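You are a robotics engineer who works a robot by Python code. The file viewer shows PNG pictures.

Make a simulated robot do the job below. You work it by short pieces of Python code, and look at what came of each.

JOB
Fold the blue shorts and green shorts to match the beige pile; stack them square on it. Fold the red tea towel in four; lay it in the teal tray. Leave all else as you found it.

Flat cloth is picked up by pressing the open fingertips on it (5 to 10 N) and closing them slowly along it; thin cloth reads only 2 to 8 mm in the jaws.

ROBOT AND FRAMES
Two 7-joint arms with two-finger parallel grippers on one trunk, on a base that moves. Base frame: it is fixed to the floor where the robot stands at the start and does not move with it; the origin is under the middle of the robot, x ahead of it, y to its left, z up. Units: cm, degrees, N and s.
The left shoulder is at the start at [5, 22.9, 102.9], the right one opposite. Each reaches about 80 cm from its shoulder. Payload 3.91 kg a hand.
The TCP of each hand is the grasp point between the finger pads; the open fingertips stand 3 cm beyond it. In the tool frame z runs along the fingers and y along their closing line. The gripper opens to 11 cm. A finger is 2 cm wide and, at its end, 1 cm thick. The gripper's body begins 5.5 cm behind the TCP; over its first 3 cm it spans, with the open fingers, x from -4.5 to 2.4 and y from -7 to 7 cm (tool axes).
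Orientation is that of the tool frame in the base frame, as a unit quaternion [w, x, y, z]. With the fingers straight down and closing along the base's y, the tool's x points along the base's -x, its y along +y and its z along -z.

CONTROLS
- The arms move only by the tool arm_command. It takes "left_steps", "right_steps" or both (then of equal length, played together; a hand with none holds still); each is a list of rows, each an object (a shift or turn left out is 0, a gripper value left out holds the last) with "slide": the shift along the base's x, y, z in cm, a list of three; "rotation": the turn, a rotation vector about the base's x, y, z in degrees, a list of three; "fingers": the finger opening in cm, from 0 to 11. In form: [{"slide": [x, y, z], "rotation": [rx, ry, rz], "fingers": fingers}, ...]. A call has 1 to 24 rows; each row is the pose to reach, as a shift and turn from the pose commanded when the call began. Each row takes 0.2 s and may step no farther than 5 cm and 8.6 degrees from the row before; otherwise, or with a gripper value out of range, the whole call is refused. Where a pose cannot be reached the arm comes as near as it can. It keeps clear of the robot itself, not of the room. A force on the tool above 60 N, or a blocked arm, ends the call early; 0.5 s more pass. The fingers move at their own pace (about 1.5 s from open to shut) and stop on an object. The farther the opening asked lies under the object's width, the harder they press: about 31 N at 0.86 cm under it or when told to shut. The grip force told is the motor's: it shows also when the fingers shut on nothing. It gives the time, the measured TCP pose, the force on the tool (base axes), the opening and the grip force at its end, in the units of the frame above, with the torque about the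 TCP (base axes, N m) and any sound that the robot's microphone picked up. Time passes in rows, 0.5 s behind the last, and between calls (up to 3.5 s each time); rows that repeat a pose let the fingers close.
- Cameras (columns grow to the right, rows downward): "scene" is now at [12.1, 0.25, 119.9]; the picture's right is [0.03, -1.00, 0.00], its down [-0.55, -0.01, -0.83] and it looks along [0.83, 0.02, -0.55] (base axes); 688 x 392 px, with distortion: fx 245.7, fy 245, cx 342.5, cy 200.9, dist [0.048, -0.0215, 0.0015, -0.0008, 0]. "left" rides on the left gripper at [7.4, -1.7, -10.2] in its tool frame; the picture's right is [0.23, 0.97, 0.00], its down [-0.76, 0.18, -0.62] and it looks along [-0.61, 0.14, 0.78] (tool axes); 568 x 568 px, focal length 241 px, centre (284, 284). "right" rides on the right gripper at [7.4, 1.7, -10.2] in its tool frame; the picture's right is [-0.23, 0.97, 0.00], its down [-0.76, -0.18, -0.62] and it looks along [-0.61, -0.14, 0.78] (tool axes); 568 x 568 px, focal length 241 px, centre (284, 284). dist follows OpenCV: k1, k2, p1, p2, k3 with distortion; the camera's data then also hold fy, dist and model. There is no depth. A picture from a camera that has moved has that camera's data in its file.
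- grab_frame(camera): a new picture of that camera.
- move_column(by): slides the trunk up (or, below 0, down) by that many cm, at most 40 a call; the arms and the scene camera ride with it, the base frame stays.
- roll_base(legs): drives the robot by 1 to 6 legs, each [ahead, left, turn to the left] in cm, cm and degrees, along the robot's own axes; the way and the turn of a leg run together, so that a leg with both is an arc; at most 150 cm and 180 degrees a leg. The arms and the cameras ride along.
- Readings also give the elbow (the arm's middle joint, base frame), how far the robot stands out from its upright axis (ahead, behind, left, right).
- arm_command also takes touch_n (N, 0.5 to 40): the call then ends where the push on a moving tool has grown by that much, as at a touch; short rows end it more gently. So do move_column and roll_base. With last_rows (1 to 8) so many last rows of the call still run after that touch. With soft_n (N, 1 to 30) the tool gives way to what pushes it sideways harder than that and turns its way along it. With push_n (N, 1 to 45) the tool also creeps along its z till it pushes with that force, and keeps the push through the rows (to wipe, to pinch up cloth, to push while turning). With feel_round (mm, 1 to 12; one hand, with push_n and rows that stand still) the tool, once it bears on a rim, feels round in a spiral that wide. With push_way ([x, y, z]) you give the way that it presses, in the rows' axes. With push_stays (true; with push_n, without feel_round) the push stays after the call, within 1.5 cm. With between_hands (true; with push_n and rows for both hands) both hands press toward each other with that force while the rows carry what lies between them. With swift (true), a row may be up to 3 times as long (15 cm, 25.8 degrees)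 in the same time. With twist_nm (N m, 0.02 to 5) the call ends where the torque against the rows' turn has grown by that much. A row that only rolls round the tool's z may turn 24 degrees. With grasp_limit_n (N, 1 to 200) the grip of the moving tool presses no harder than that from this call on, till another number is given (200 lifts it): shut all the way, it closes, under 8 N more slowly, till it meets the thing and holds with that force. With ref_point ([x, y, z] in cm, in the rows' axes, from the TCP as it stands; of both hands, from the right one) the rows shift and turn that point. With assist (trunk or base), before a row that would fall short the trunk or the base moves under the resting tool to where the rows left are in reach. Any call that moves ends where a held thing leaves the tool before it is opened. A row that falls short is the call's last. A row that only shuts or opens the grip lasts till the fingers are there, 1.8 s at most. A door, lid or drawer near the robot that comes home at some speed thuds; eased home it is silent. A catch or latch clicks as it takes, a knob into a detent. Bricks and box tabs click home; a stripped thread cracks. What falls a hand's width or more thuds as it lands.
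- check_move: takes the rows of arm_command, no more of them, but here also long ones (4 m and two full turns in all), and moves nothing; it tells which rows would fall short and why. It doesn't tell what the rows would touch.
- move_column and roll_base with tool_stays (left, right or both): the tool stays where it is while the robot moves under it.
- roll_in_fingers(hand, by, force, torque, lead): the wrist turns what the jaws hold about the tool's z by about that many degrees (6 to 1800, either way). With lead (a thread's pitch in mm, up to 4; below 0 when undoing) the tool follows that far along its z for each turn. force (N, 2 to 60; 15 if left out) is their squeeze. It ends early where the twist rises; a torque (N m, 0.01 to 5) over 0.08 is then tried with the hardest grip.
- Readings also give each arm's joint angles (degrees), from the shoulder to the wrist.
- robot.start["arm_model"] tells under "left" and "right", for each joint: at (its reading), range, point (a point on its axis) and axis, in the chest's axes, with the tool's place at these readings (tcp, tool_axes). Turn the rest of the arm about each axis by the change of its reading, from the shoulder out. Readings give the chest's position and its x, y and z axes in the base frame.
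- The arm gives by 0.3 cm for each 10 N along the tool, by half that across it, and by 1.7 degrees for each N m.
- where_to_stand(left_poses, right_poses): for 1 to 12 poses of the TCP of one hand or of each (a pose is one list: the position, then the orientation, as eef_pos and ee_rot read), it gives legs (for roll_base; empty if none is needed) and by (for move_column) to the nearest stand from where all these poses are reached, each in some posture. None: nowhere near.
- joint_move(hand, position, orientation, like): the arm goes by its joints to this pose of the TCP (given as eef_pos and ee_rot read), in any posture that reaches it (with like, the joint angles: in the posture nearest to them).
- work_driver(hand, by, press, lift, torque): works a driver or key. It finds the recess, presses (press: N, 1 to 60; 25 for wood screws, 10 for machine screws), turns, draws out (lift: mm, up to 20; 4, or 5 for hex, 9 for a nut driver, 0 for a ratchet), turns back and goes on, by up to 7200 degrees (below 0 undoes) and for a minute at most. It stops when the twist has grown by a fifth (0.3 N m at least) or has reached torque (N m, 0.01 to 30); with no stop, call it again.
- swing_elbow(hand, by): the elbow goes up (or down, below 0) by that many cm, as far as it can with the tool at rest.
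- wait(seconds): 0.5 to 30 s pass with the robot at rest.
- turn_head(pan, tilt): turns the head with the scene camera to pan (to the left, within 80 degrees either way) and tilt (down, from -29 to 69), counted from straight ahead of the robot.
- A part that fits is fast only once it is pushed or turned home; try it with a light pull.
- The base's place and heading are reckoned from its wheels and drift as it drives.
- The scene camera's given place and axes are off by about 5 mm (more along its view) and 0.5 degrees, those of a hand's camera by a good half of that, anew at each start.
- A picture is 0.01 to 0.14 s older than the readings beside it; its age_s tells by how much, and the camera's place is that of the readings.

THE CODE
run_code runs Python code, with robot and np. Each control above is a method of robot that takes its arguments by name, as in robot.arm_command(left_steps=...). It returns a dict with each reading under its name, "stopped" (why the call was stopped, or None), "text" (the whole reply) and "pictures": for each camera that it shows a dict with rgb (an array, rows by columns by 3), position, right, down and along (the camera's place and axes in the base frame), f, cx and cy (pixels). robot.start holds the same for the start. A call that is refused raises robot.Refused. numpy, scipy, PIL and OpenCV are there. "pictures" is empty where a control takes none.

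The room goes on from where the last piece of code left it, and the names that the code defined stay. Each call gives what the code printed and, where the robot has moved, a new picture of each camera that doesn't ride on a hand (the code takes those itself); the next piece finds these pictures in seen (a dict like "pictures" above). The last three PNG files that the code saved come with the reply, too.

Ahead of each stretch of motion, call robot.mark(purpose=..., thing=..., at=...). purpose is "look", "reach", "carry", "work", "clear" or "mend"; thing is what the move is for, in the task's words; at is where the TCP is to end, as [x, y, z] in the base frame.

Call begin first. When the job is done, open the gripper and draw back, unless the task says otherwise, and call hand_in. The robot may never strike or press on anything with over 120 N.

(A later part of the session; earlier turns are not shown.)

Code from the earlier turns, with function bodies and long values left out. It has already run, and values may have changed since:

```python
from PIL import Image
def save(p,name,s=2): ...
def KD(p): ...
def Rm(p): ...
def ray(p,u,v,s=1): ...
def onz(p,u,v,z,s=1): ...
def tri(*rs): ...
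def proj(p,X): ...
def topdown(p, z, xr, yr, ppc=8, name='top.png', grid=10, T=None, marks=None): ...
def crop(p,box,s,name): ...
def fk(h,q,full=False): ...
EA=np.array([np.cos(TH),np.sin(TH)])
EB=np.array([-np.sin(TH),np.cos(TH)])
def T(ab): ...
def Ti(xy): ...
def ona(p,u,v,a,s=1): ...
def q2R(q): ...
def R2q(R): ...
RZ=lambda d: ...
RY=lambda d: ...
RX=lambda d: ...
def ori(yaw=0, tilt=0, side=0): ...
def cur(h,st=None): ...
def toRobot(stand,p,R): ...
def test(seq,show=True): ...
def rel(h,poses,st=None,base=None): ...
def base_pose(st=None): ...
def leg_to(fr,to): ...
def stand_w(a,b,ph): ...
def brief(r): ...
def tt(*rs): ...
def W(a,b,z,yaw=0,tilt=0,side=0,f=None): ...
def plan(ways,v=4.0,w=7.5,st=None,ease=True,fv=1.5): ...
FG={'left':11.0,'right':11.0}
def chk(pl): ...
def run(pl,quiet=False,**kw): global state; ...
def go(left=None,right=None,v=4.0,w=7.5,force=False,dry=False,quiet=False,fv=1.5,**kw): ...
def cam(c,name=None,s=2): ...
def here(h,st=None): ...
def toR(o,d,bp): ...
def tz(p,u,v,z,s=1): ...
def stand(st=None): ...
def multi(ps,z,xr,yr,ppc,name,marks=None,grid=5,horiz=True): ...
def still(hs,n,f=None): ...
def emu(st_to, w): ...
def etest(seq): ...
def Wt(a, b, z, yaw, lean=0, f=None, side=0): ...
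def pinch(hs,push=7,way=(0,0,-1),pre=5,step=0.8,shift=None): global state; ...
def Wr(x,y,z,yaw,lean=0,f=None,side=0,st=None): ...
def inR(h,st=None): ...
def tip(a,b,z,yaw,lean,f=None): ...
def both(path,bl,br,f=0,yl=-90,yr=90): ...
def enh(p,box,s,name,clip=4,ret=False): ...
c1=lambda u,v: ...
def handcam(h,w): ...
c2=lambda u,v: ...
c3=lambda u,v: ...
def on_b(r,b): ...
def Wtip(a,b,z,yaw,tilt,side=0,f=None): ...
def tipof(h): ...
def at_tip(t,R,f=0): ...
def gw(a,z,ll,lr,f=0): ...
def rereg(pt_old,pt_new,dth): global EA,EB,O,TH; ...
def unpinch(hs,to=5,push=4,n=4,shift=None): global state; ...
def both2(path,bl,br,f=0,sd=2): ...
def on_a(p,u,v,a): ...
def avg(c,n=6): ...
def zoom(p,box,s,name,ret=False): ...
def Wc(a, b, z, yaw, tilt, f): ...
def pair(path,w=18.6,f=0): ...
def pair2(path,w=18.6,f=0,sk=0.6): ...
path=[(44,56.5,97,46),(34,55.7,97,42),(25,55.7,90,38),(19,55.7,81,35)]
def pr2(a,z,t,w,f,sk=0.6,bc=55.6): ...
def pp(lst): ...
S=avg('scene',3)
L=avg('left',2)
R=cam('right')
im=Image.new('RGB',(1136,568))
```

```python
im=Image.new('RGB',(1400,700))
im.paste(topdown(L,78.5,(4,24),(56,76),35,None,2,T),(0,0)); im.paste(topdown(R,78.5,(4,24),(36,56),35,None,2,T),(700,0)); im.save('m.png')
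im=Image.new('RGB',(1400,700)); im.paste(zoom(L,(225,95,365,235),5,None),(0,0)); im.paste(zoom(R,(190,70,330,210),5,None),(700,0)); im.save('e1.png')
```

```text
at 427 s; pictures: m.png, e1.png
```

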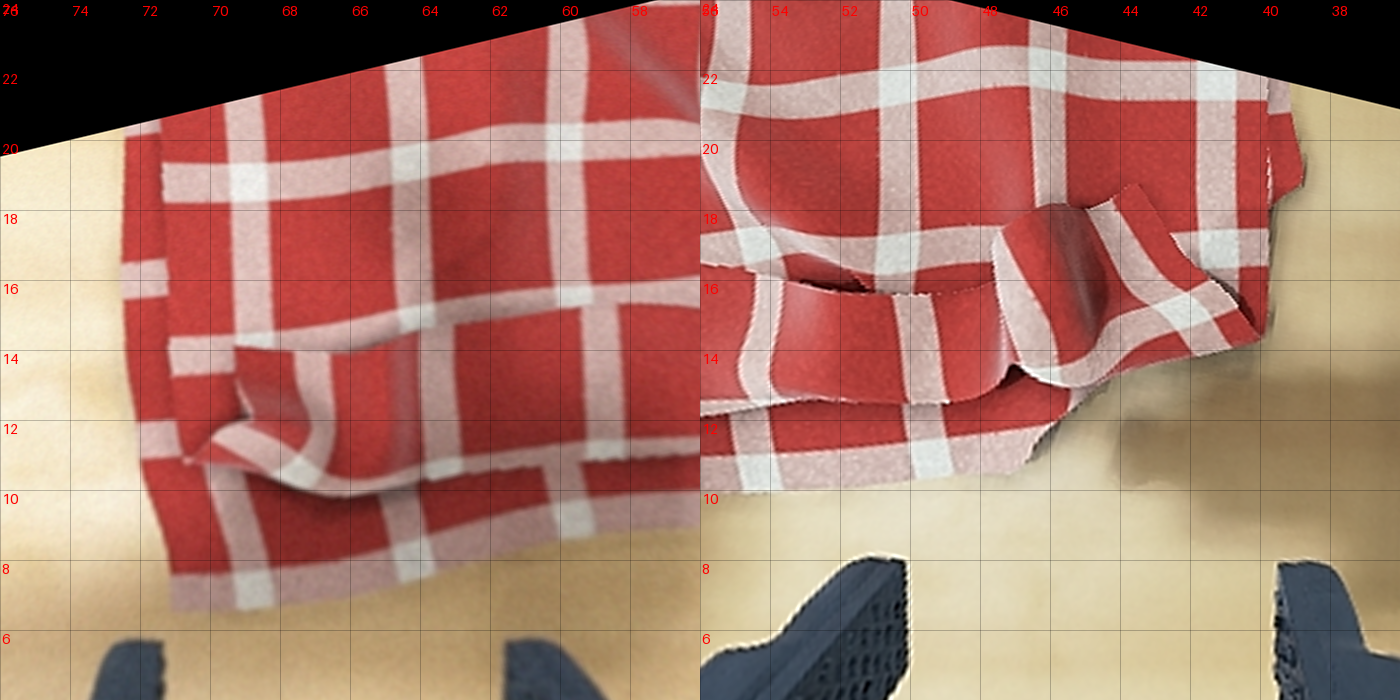

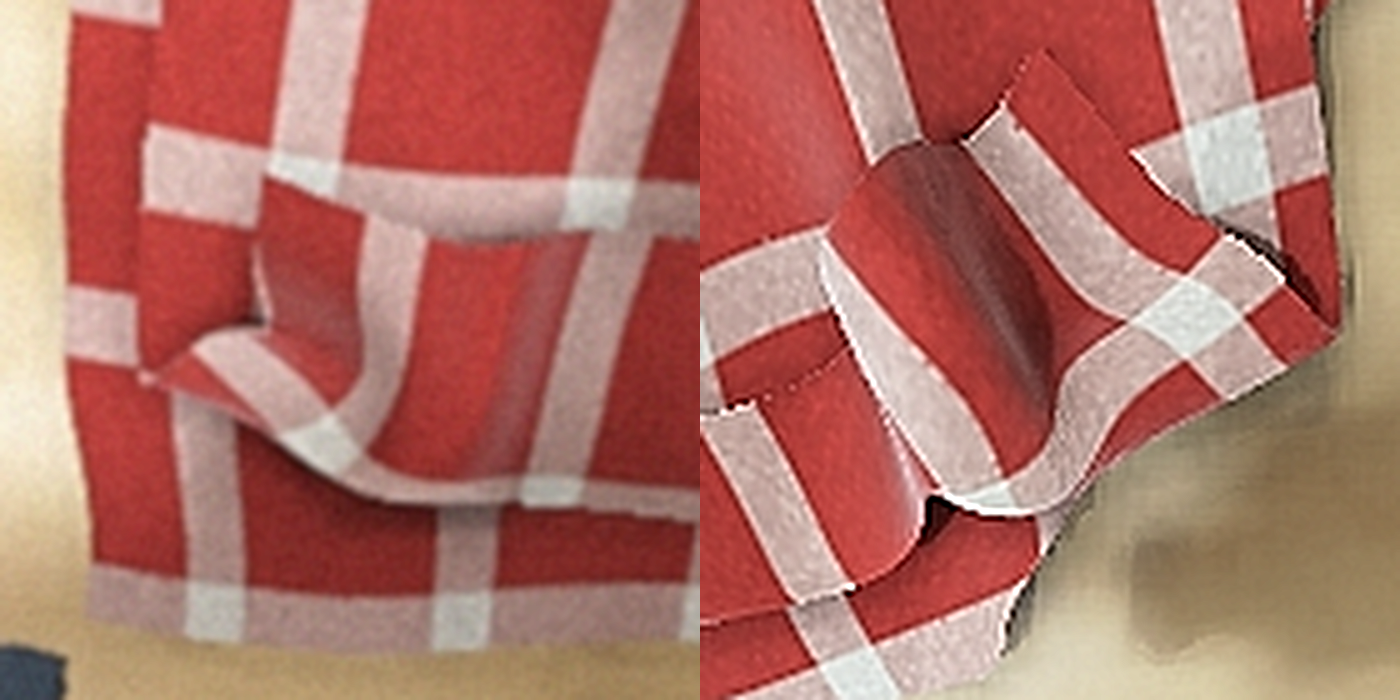

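```python
robot.mark(purpose='mend',thing='red tea towel',at=[*T([16.2,67.3]),81])
pl=[Wt(13,68,88.5,-45,0,3),Wt(16.2,67.3,84.5,-97,-1.8,1.4),Wt(16.2,67.3,81.7,-97,-1.8,1.4)]
pr=[Wt(16,44.5,88.5,50,0,3),Wt(20.8,44.9,84.5,104,-1.8,1.4),Wt(20.8,44.9,81.7,104,-1.8,1.4)]
go(left=pl,right=pr,v=3,w=8.4,quiet=True)
state=robot.arm_command(**still(['left','right'],6),push_n=7,push_way=[0,0,-1]); brief(state)
L=avg('left',2); R=cam('right')
im=Image.new('RGB',(1136,568)); im.paste(Image.fromarray(L['rgb']),(0,0)); im.paste(Image.fromarray(R['rgb']),(568,0)); im.save('h.png')
```

```text
stopped None; time 431.9; robot x, y, heading [33.59, 26.46, -3.3]; chest position [33.61, 26.34, 105.02]; stands out [55.0, 30.0, 50.0, 37.0]; 
left ab z [16.2 67.3 81. ] F [-0.1, 1.0, 6.6] gap 1.4 grip 0.0 q [92.6, 43.8, -102.6, 105.6, -89.8, 80.0, -36.2] elb [  1.  92. 106.]
right ab z [20.8 44.9 81. ] F [-0.8, -1.7, 7.8] gap 1.33 grip 0.0 q [89.9, 18.3, -99.2, 84.7, -87.7, 81.3, -37.3] elb [  8.  18. 105.]
  > left joints allow a turn about the tool's z of: [130.0, -200.0]
  > right joints allow a turn about the tool's z of: [210.0, -130.0]
  > stops so far: 1
at 432 s; pictures: scene, h.png
```

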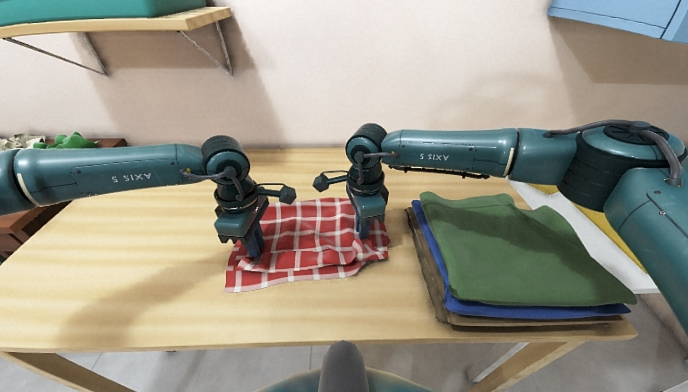

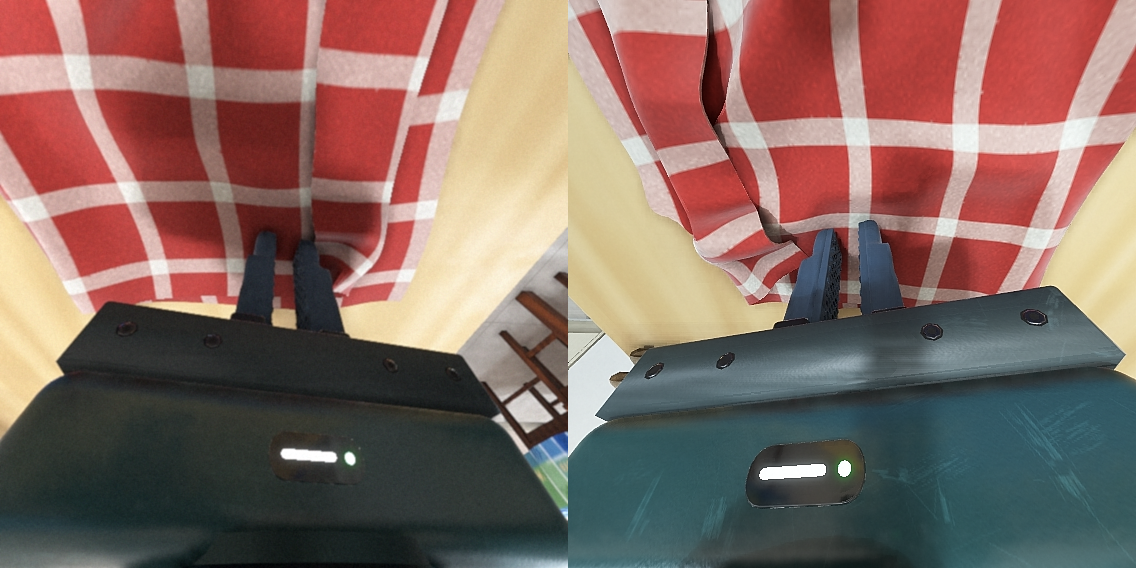

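```python
robot.mark(purpose='mend',thing='red tea towel',at=[*T([11.5,67.9]),81])
def spread(dirs,to=10.8,n=11,push=6):
    global state
    kw={}
    for h,ang in dirs.items():
        d=np.r_[-np.cos(np.radians(ang))*EA+np.sin(np.radians(ang))*EB,0]; f0=FG[h]
        kw[h+'_steps']=[dict(slide=(d*(f-f0)/2).round(3).tolist(),fingers=round(float(f),2)) for f in np.linspace(f0,to,n+1)[1:]]; FG[h]=float(to)
    state=robot.arm_command(**kw,push_n=push,push_way=[0,0,-1]); brief(state)
spread({'left':7,'right':-14})
S=avg('scene',3); zoom(S,(185,155,420,320),5,'e1.png'); L=avg('left',2); R=cam('right')
im=Image.new('RGB',(1136,568)); im.paste(Image.fromarray(L['rgb']),(0,0)); im.paste(Image.fromarray(R['rgb']),(568,0)); im.save('h.png')
```

```text
stopped None; time 434.6; robot x, y, heading [33.59, 26.46, -3.3]; chest position [33.67, 26.37, 105.02]; stands out [51.0, 30.0, 52.0, 40.0]; 
left ab z [11.6 67.9 81. ] F [1.3, 0.1, 4.1] gap 10.79 grip 0.2 q [92.7, 49.7, -103.0, 117.3, -92.6, 79.6, -30.0] elb [ -1.  94. 106.]
right ab z [16.4 43.9 81. ] F [2.3, -0.1, 5.2] gap 10.79 grip 0.4 q [90.5, 23.8, -99.7, 98.0, -89.8, 80.2, -29.5] elb [  7.  16. 105.]
  > left joints allow a turn about the tool's z of: [140.0, -200.0]
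  > right joints allow a turn about the tool's z of: [200.0, -140.0]
  > stops so far: 1
at 435 s; pictures: scene, e1.png, h.png
```

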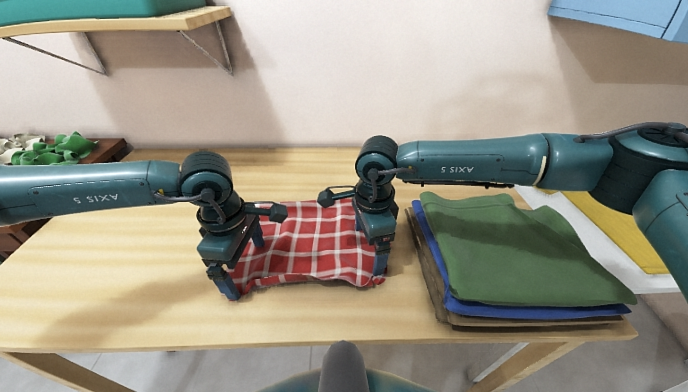

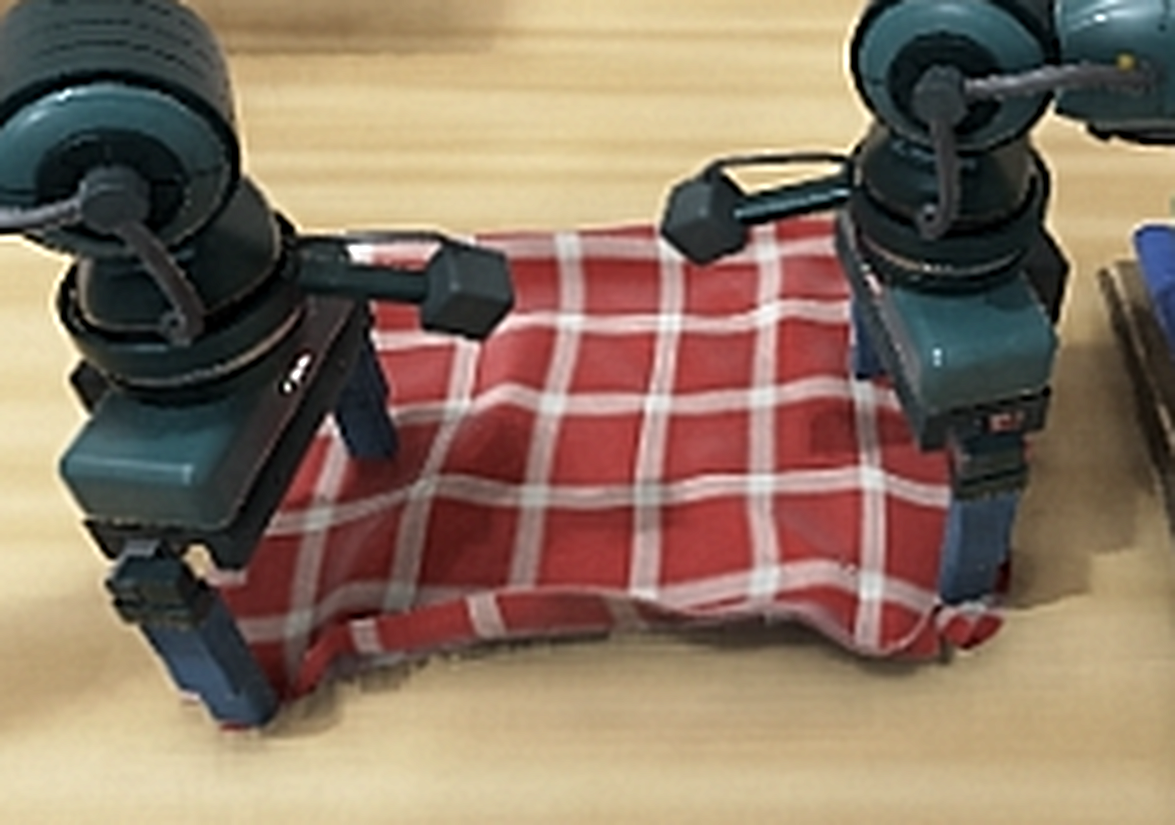

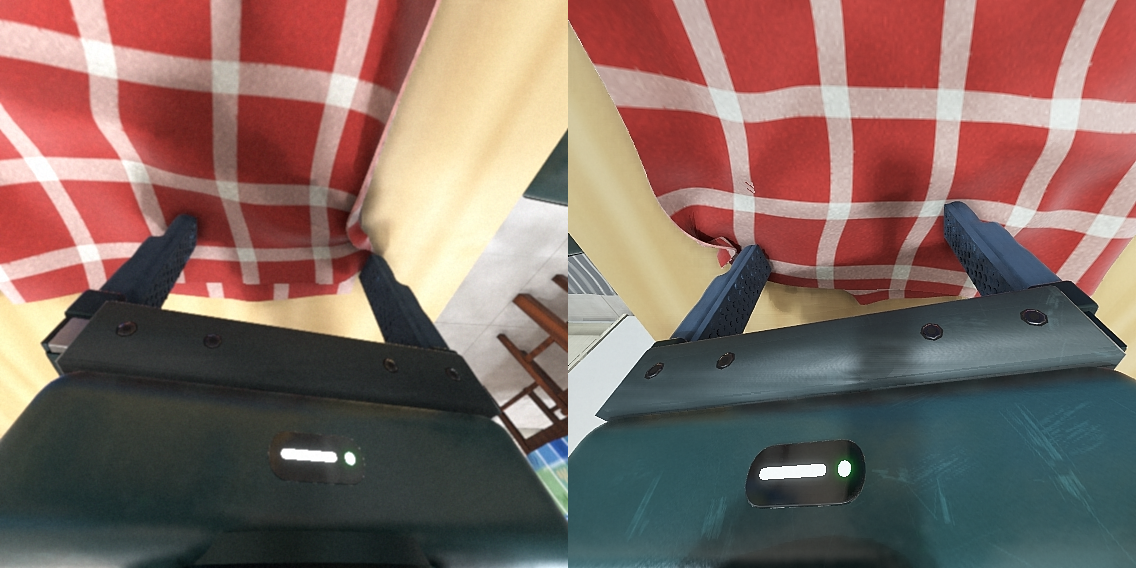

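```python
robot.mark(purpose='clear',thing='red tea towel',at=[*T([18,71]),90])
l=here('left'); r=here('right')
pl=[Wt(l[0]-1.0,l[1]+0.1,81.9,-97,-1.8,10.8),Wt(l[0]-3.0,l[1]+0.4,83.2,-97,0,10.8),Wt(l[0]-2,l[1]+2,88,-85,0,9),Wt(19,72,91,-35,5,6)]
pr=[Wt(r[0]-1.0,r[1]-0.25,81.9,104,-1.8,10.8),Wt(r[0]-3.0,r[1]-0.7,83.2,104,0,10.8),Wt(r[0]-3,r[1]-1,88,92,0,9),Wt(13,42,91,40,5,6)]
go(left=pl,right=pr,v=2.5,w=8.4,quiet=True)
S=avg('scene',3); zoom(S,(185,155,420,320),5,'e1.png'); L=avg('left',2); R=cam('right')
im=Image.new('RGB',(1136,568)); im.paste(Image.fromarray(L['rgb']),(0,0)); im.paste(Image.fromarray(R['rgb']),(568,0)); im.save('h.png')
multi([S,L,R],78.4,(0,38),(35,77),11,'m.png')
```

```text
at 438 s; pictures: scene, e1.png, h.png, m.png
```

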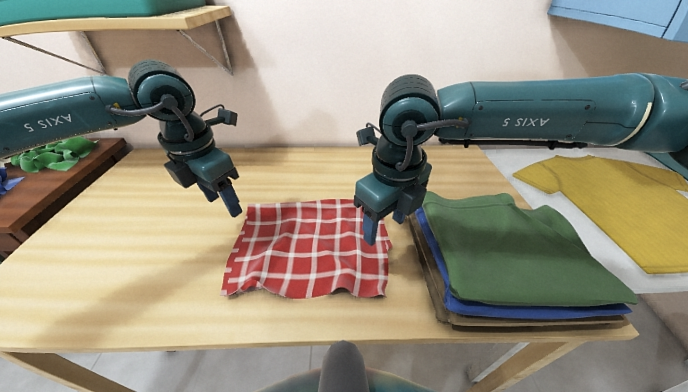

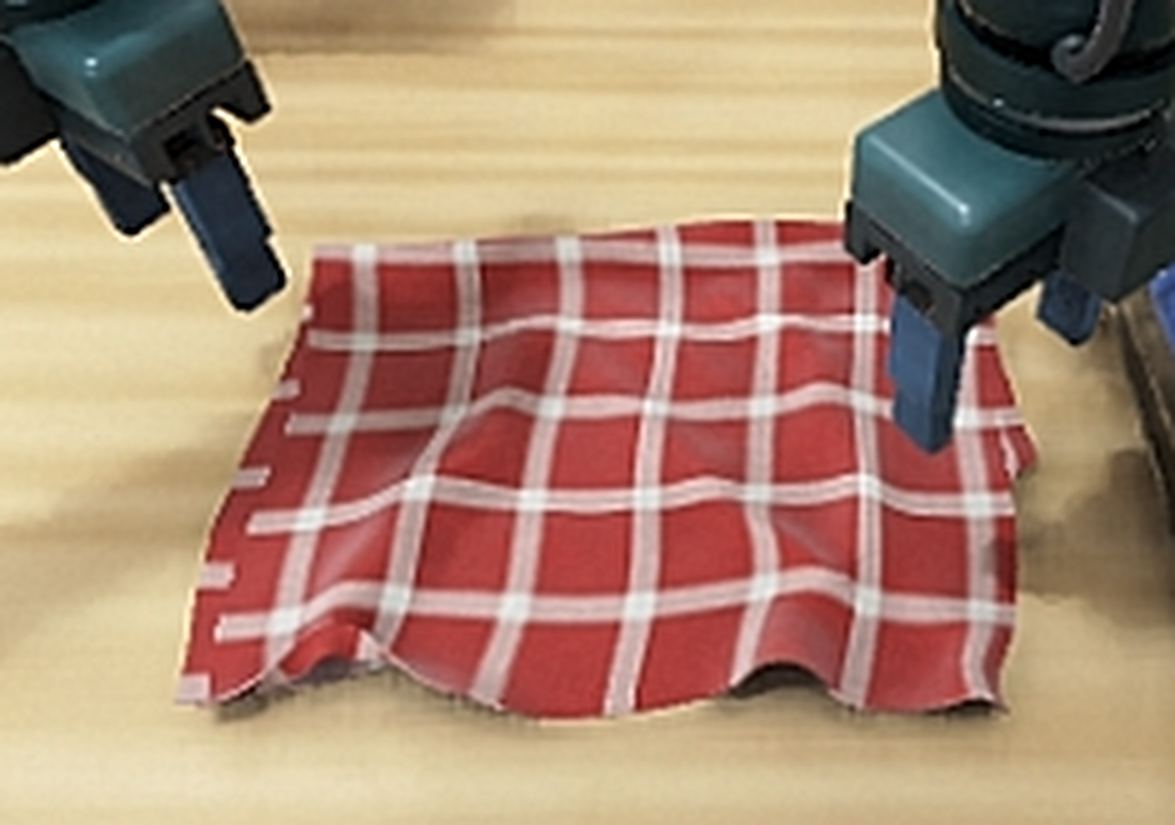

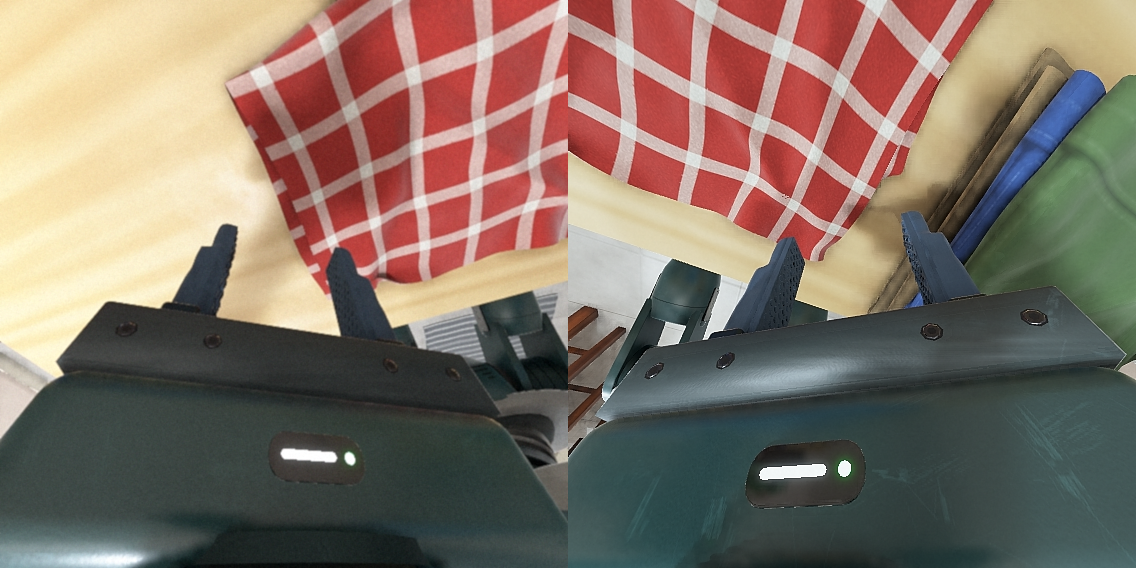

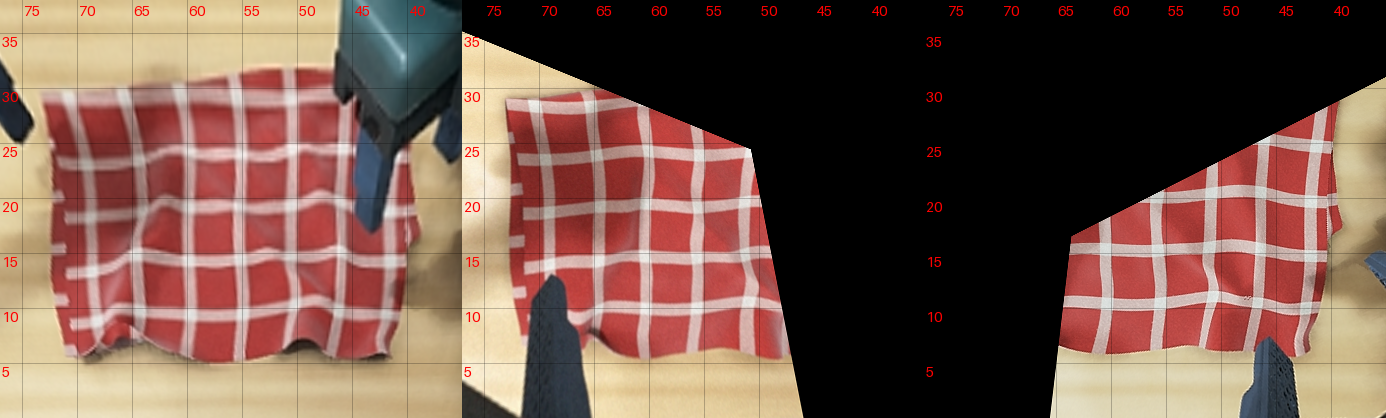

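```python
robot.mark(purpose='reach',thing='red tea towel',at=[*T([28.3,56.2]),81])
pl=[Wt(27,62,89,-10,0,6),Wt(28.4,56.2,84.5,0,0,6),Wt(28.4,56.2,81.6,0,0,6)]
pr=[Wt(10.5,50,89,12,0,6),Wt(10.6,56.1,84.5,0,0,6),Wt(10.6,56.1,81.6,0,0,6)]
go(left=pl,right=pr,v=3,w=8.4,quiet=True)
state=robot.arm_command(**still(['left','right'],6),push_n=8,push_way=[0,0,-1]); brief(state)
L=avg('left',2); R=cam('right')
im=Image.new('RGB',(1136,568)); im.paste(Image.fromarray(L['rgb']),(0,0)); im.paste(Image.fromarray(R['rgb']),(568,0)); im.save('h.png')
multi([L,R],78.3,(2,36),(44,68),22,'m.png',grid=2,marks=[tipof('left')[:2],tipof('right')[:2]])
```

```text
stopped None; time 441.7; robot x, y, heading [33.59, 26.46, -3.3]; chest position [33.61, 26.34, 104.93]; stands out [66.0, 30.0, 35.0, 30.0]; 
left ab z [28.4 56.1 80.9] F [-0.2, 0.8, 7.8] gap 5.95 grip 0.3 q [90.6, 13.7, -101.4, 64.9, -84.8, 80.0, 50.0] elb [  8.  78. 105.]
right ab z [10.6 56.2 81. ] F [1.0, -0.1, 8.9] gap 5.89 grip 0.4 q [93.6, 2.7, -102.7, 93.1, -87.1, 77.0, 90.3] elb [  9.  27. 106.]
  > left joints allow a turn about the tool's z of: [220.0, -120.0]
  > right joints allow a turn about the tool's z of: [80.0, -260.0]
  > stops so far: 1
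at 442 s; pictures: scene, h.png, m.png
```

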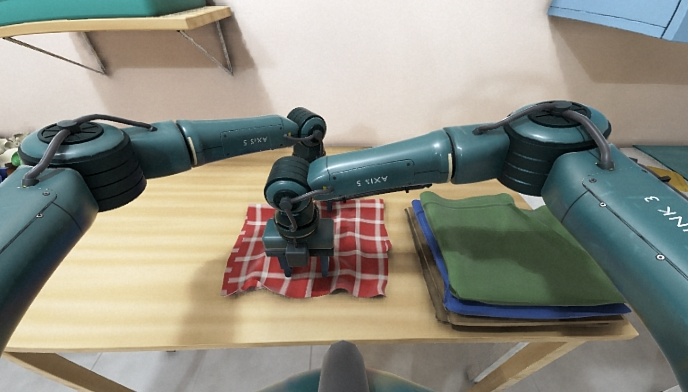

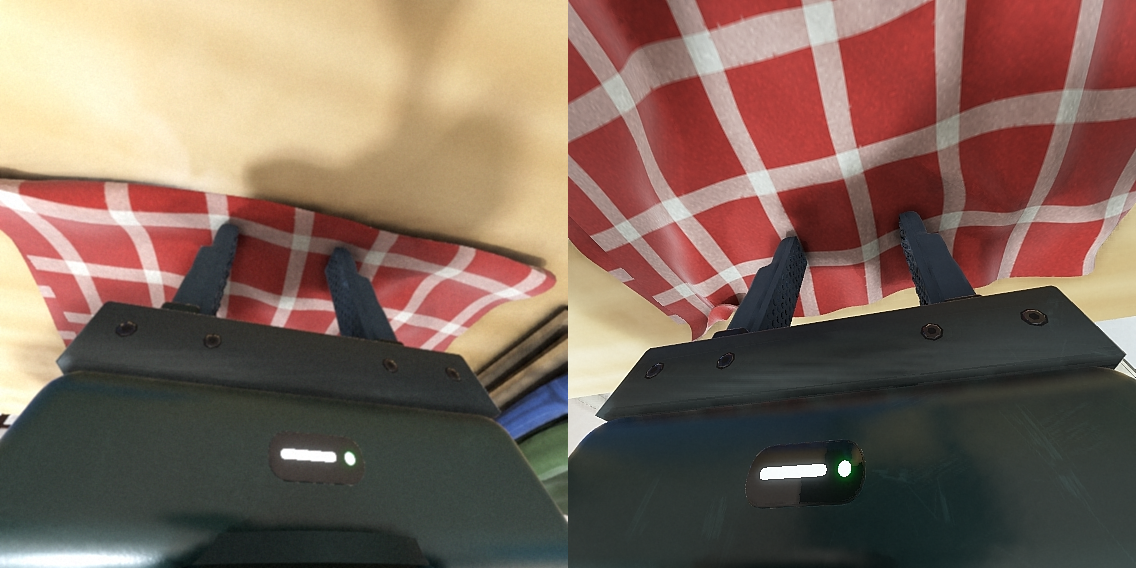

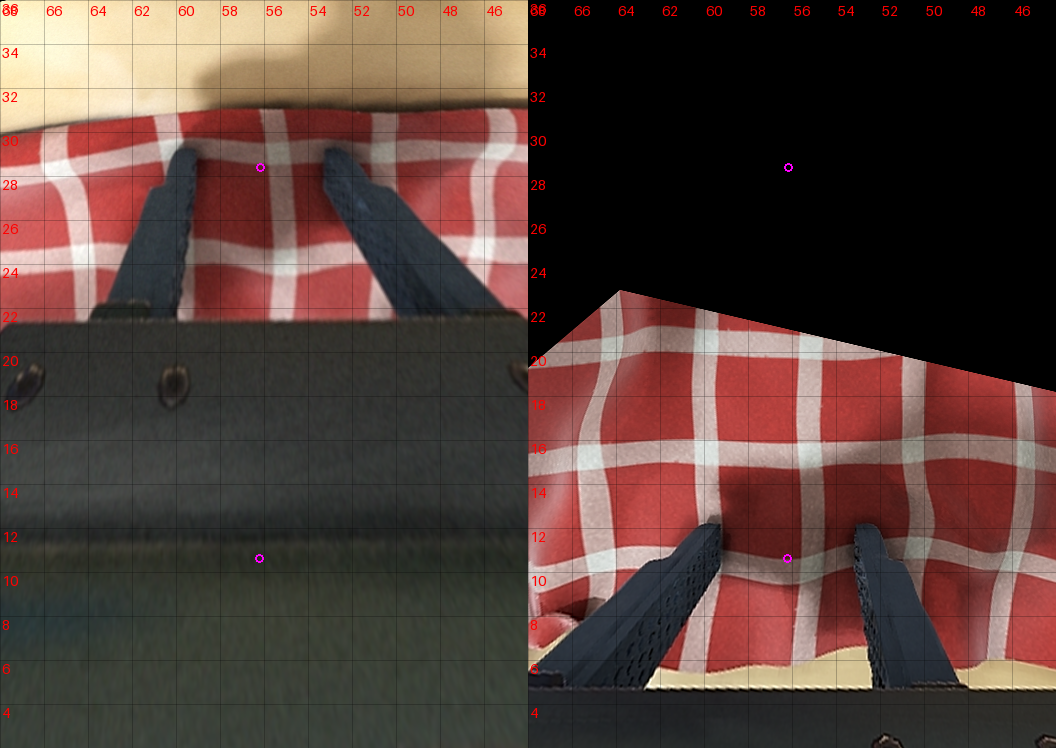

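```python
pinch(['left','right'],push=8,pre=0,step=0.6)
L=avg('left',2); R=cam('right'); S=avg('scene',3); zoom(S,(185,155,420,320),5,'e1.png')
im=Image.new('RGB',(1136,568)); im.paste(Image.fromarray(L['rgb']),(0,0)); im.paste(Image.fromarray(R['rgb']),(568,0)); im.save('h.png')
```

```text
stopped None; time 446.1; robot x, y, heading [33.59, 26.46, -3.3]; chest position [33.6, 26.34, 104.93]; stands out [66.0, 30.0, 35.0, 30.0]; 
left ab z [28.3 56.1 81. ] F [-1.1, 0.3, 8.9] gap 0.37 grip 23.7 q [90.5, 14.0, -101.2, 65.2, -84.7, 79.7, 49.9] elb [  8.  78. 105.]
right ab z [10.6 56.2 81. ] F [1.2, -0.4, 7.7] gap 1.3 grip 19.5 q [93.5, 2.8, -102.6, 93.1, -87.0, 77.0, 90.4] elb [  9.  27. 106.]
  > left joints allow a turn about the tool's z of: [220.0, -120.0]
  > right joints allow a turn about the tool's z of: [80.0, -260.0]
  > stops so far: 1
at 446 s; pictures: scene, e1.png, h.png
```

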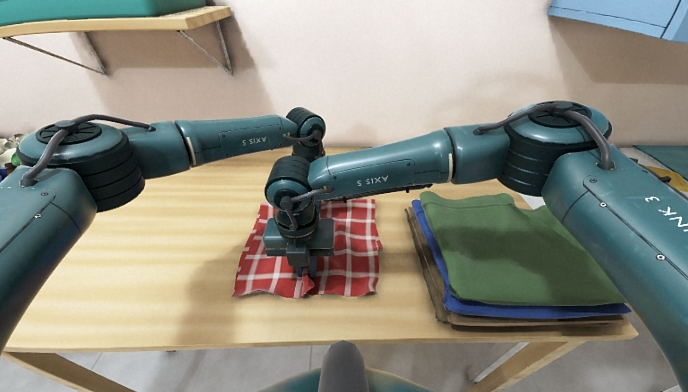

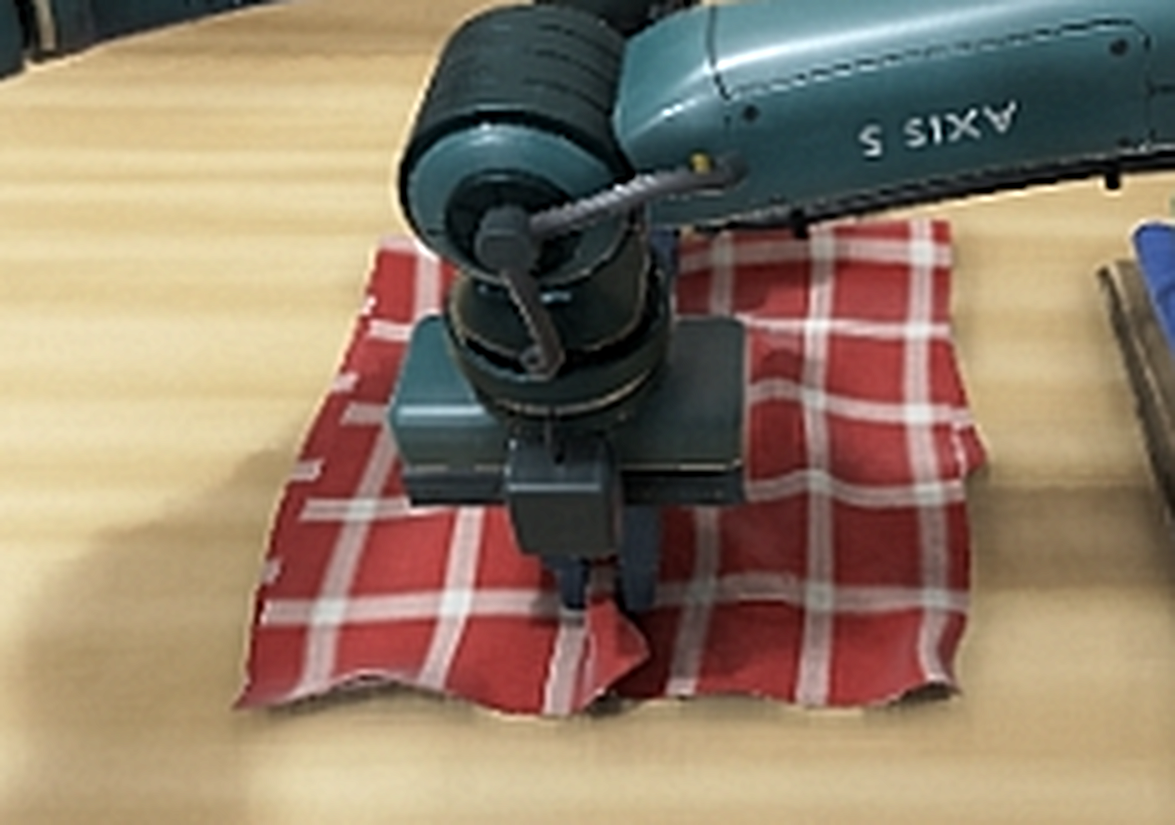

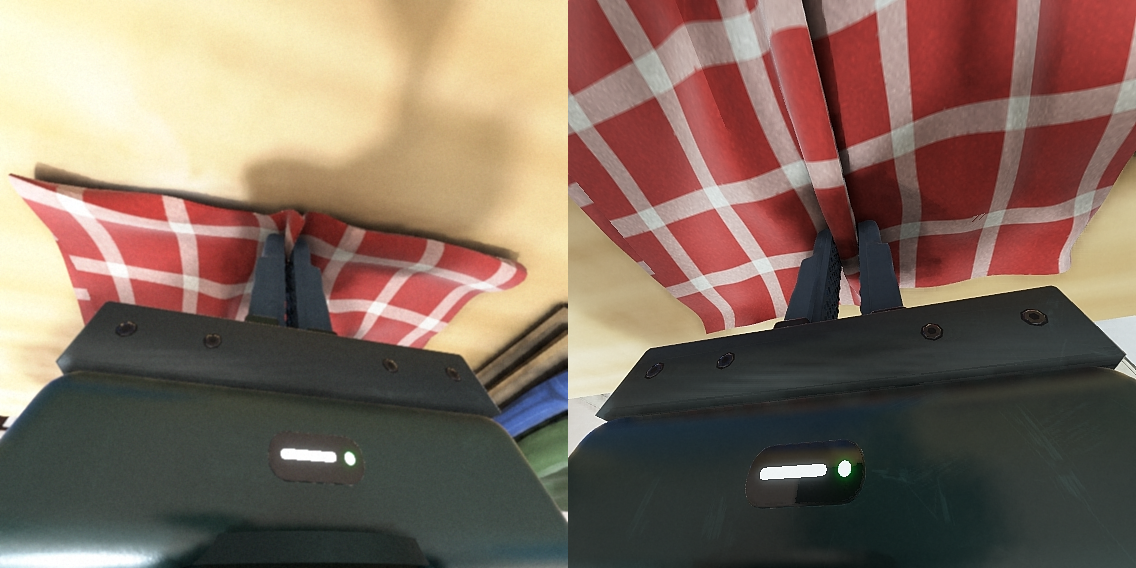

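```python
state=robot.arm_command(right_steps=[dict(slide=[0,0,0.12],fingers=0)]*3,grasp_limit_n=200); brief(state)
R=cam('right'); save(R,'h.png',1.5)
```

```text
stopped None; time 446.8; robot x, y, heading [33.59, 26.46, -3.3]; chest position [33.62, 26.34, 104.92]; stands out [66.0, 30.0, 35.0, 30.0]; 
left ab z [28.3 56.1 81. ] F [-1.3, 0.2, 9.2] gap 0.37 grip 24.1 q [90.6, 14.0, -101.2, 65.2, -84.7, 79.8, 49.9] elb [  8.  78. 105.]
right ab z [10.7 56.2 81. ] F [1.2, -1.0, 4.2] gap 1.3 grip 20.1 q [93.6, 2.7, -102.6, 93.0, -86.9, 77.1, 90.4] elb [  9.  27. 106.]
  > right joints allow a turn about the tool's z of: [80.0, -260.0]
  > stops so far: 1
at 447 s; pictures: scene, h.png
```

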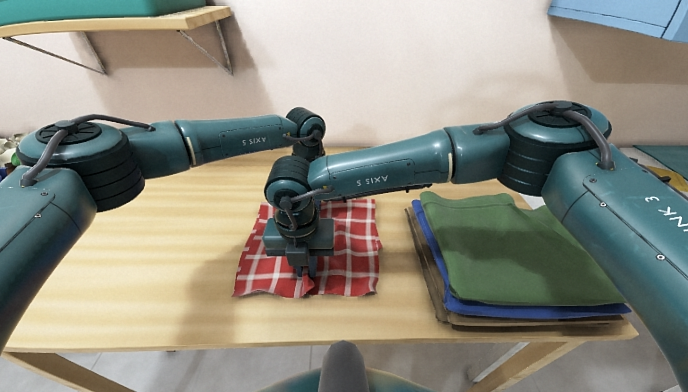

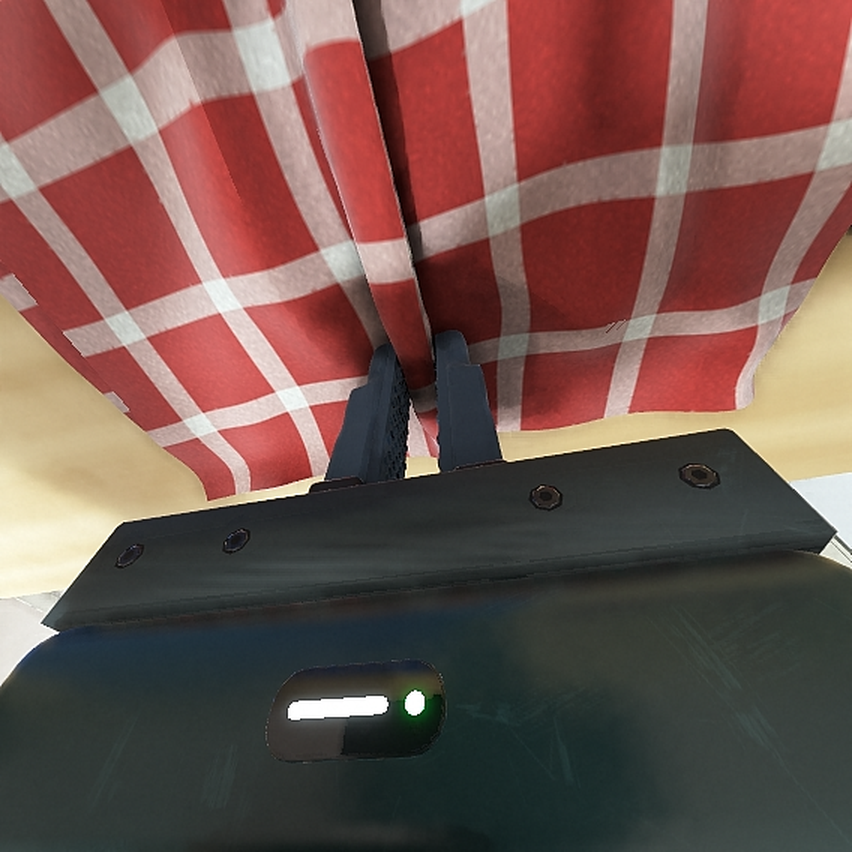

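```python
robot.mark(purpose='work',thing='red tea towel',at=[*T([28.3,56.1]),86.5])
go(left=[Wt(28.3,56.1,86.5,0,0,0)],right=[Wt(10.7,56.2,86.5,0,0,0)],v=1.5)
L=avg('left',2); R=cam('right'); S=avg('scene',3); zoom(S,(185,155,420,320),5,'e1.png')
im=Image.new('RGB',(1136,568)); im.paste(Image.fromarray(L['rgb']),(0,0)); im.paste(Image.fromarray(R['rgb']),(568,0)); im.save('h.png')
```

```text
stopped None; time 448.9; robot x, y, heading [33.59, 26.46, -3.3]; chest position [33.7, 26.37, 104.94]; stands out [66.0, 30.0, 35.0, 30.0]; 
left ab z [28.4 56.2 86. ] F [-0.8, 0.3, 0.5] gap 0.34 grip 23.1 q [95.2, 14.2, -99.2, 65.7, -82.3, 85.1, 50.1] elb [  8.  78. 107.]
right ab z [10.7 56.1 86.2] F [1.4, -0.5, 0.3] gap 1.27 grip 19.1 q [98.4, 3.3, -98.1, 93.5, -82.0, 82.2, 89.5] elb [  9.  27. 109.]
  > left joints allow a turn about the tool's z of: [220.0, -120.0]
  > right joints allow a turn about the tool's z of: [80.0, -260.0]
  > stops so far: 1
at 449 s; pictures: scene, e1.png, h.png
```

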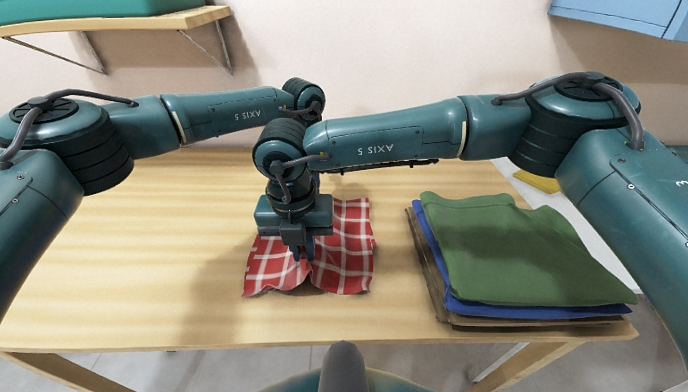

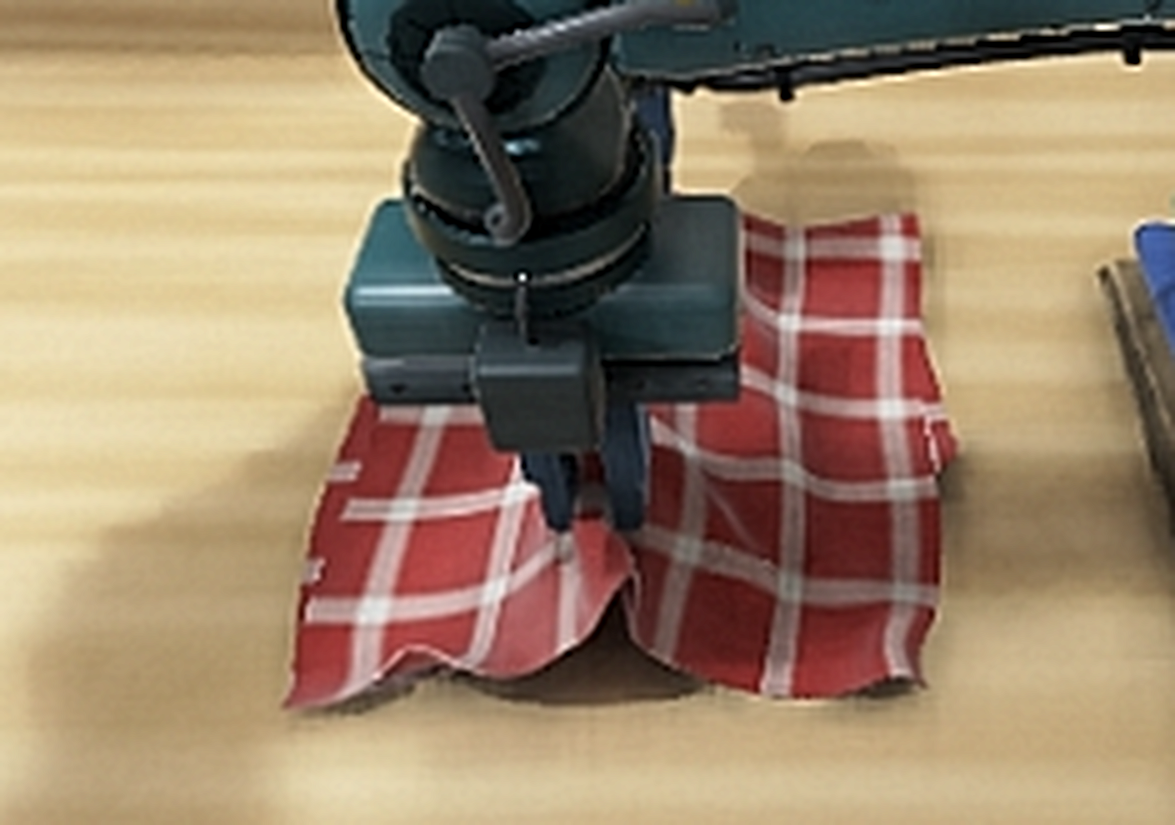

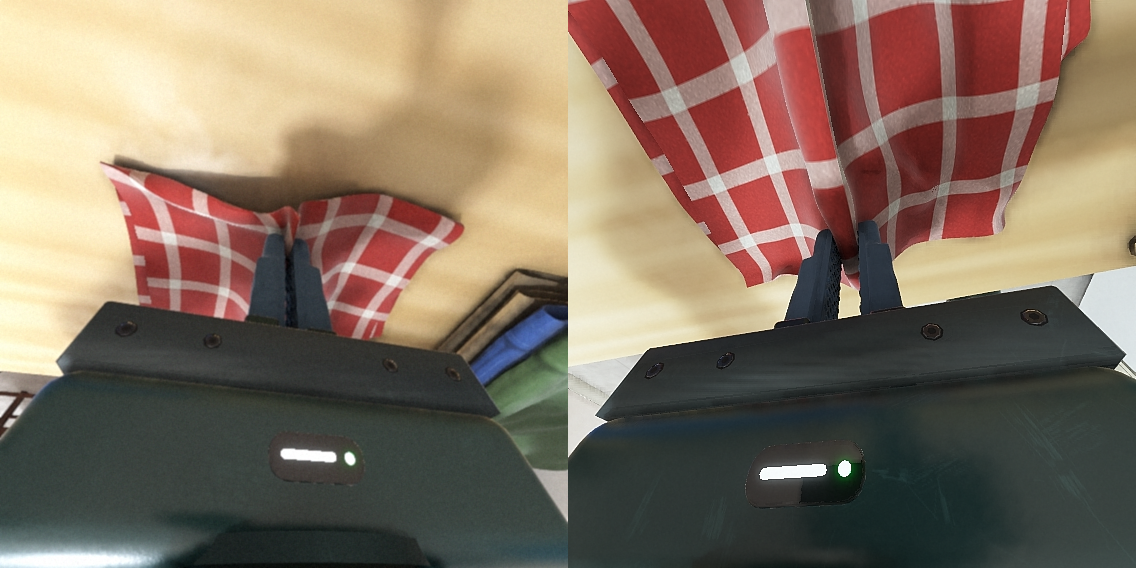

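```python
hl=8.8
def rot(ca,cb,z,th,lean):
    d=hl*np.array([np.cos(np.radians(th)),np.sin(np.radians(th))])
    return Wt(ca+d[0],cb+d[1],z,th,lean,0),Wt(ca-d[0],cb-d[1],z,th,lean,0)
steps=[(19.5,56.15,96.5,0,0),(19.7,55.3,100,15,2),(20,54.2,103,30,6),(20.3,53,106,45,11),(20.6,51.8,109,60,17),(21,50.6,112,75,23),(21.4,49.5,115,90,30)]
q=[rot(*s) for s in steps]
robot.mark(purpose='work',thing='red tea towel',at=[*T([21.4,58.3]),115])
go(left=[x[0] for x in q],right=[x[1] for x in q],v=3,w=7.5)
L=avg('left',2); R=cam('right'); S=avg('scene',3); save(S,'s.png',2)
im=Image.new('RGB',(1136,568)); im.paste(Image.fromarray(L['rgb']),(0,0)); im.paste(Image.fromarray(R['rgb']),(568,0)); im.save('h.png')
```

```text
stopped None; time 453.0; robot x, y, heading [33.59, 26.46, -3.3]; chest position [33.72, 26.36, 105.0]; stands out [51.0, 30.0, 41.0, 41.0]; 
left ab z [ 21.4  58.3 115. ] F [0.0, -0.9, 0.8] gap 0.34 grip 24.0 q [129.6, 27.0, -92.8, 91.0, -80.8, 91.0, 153.4] elb [ -1.  84. 123.]
right ab z [ 21.4  40.7 115.1] F [0.9, 1.4, 0.1] gap 0.25 grip 22.5 q [121.5, 25.8, -81.5, 91.0, -88.5, 99.5, -24.0] elb [  2.  15. 120.]
  > left joints allow a turn about the tool's z of: [320.0, -20.0]
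  > right joints allow a turn about the tool's z of: [190.0, -140.0]
  > stops so far: 1
at 453 s; pictures: scene, s.png, h.png
```

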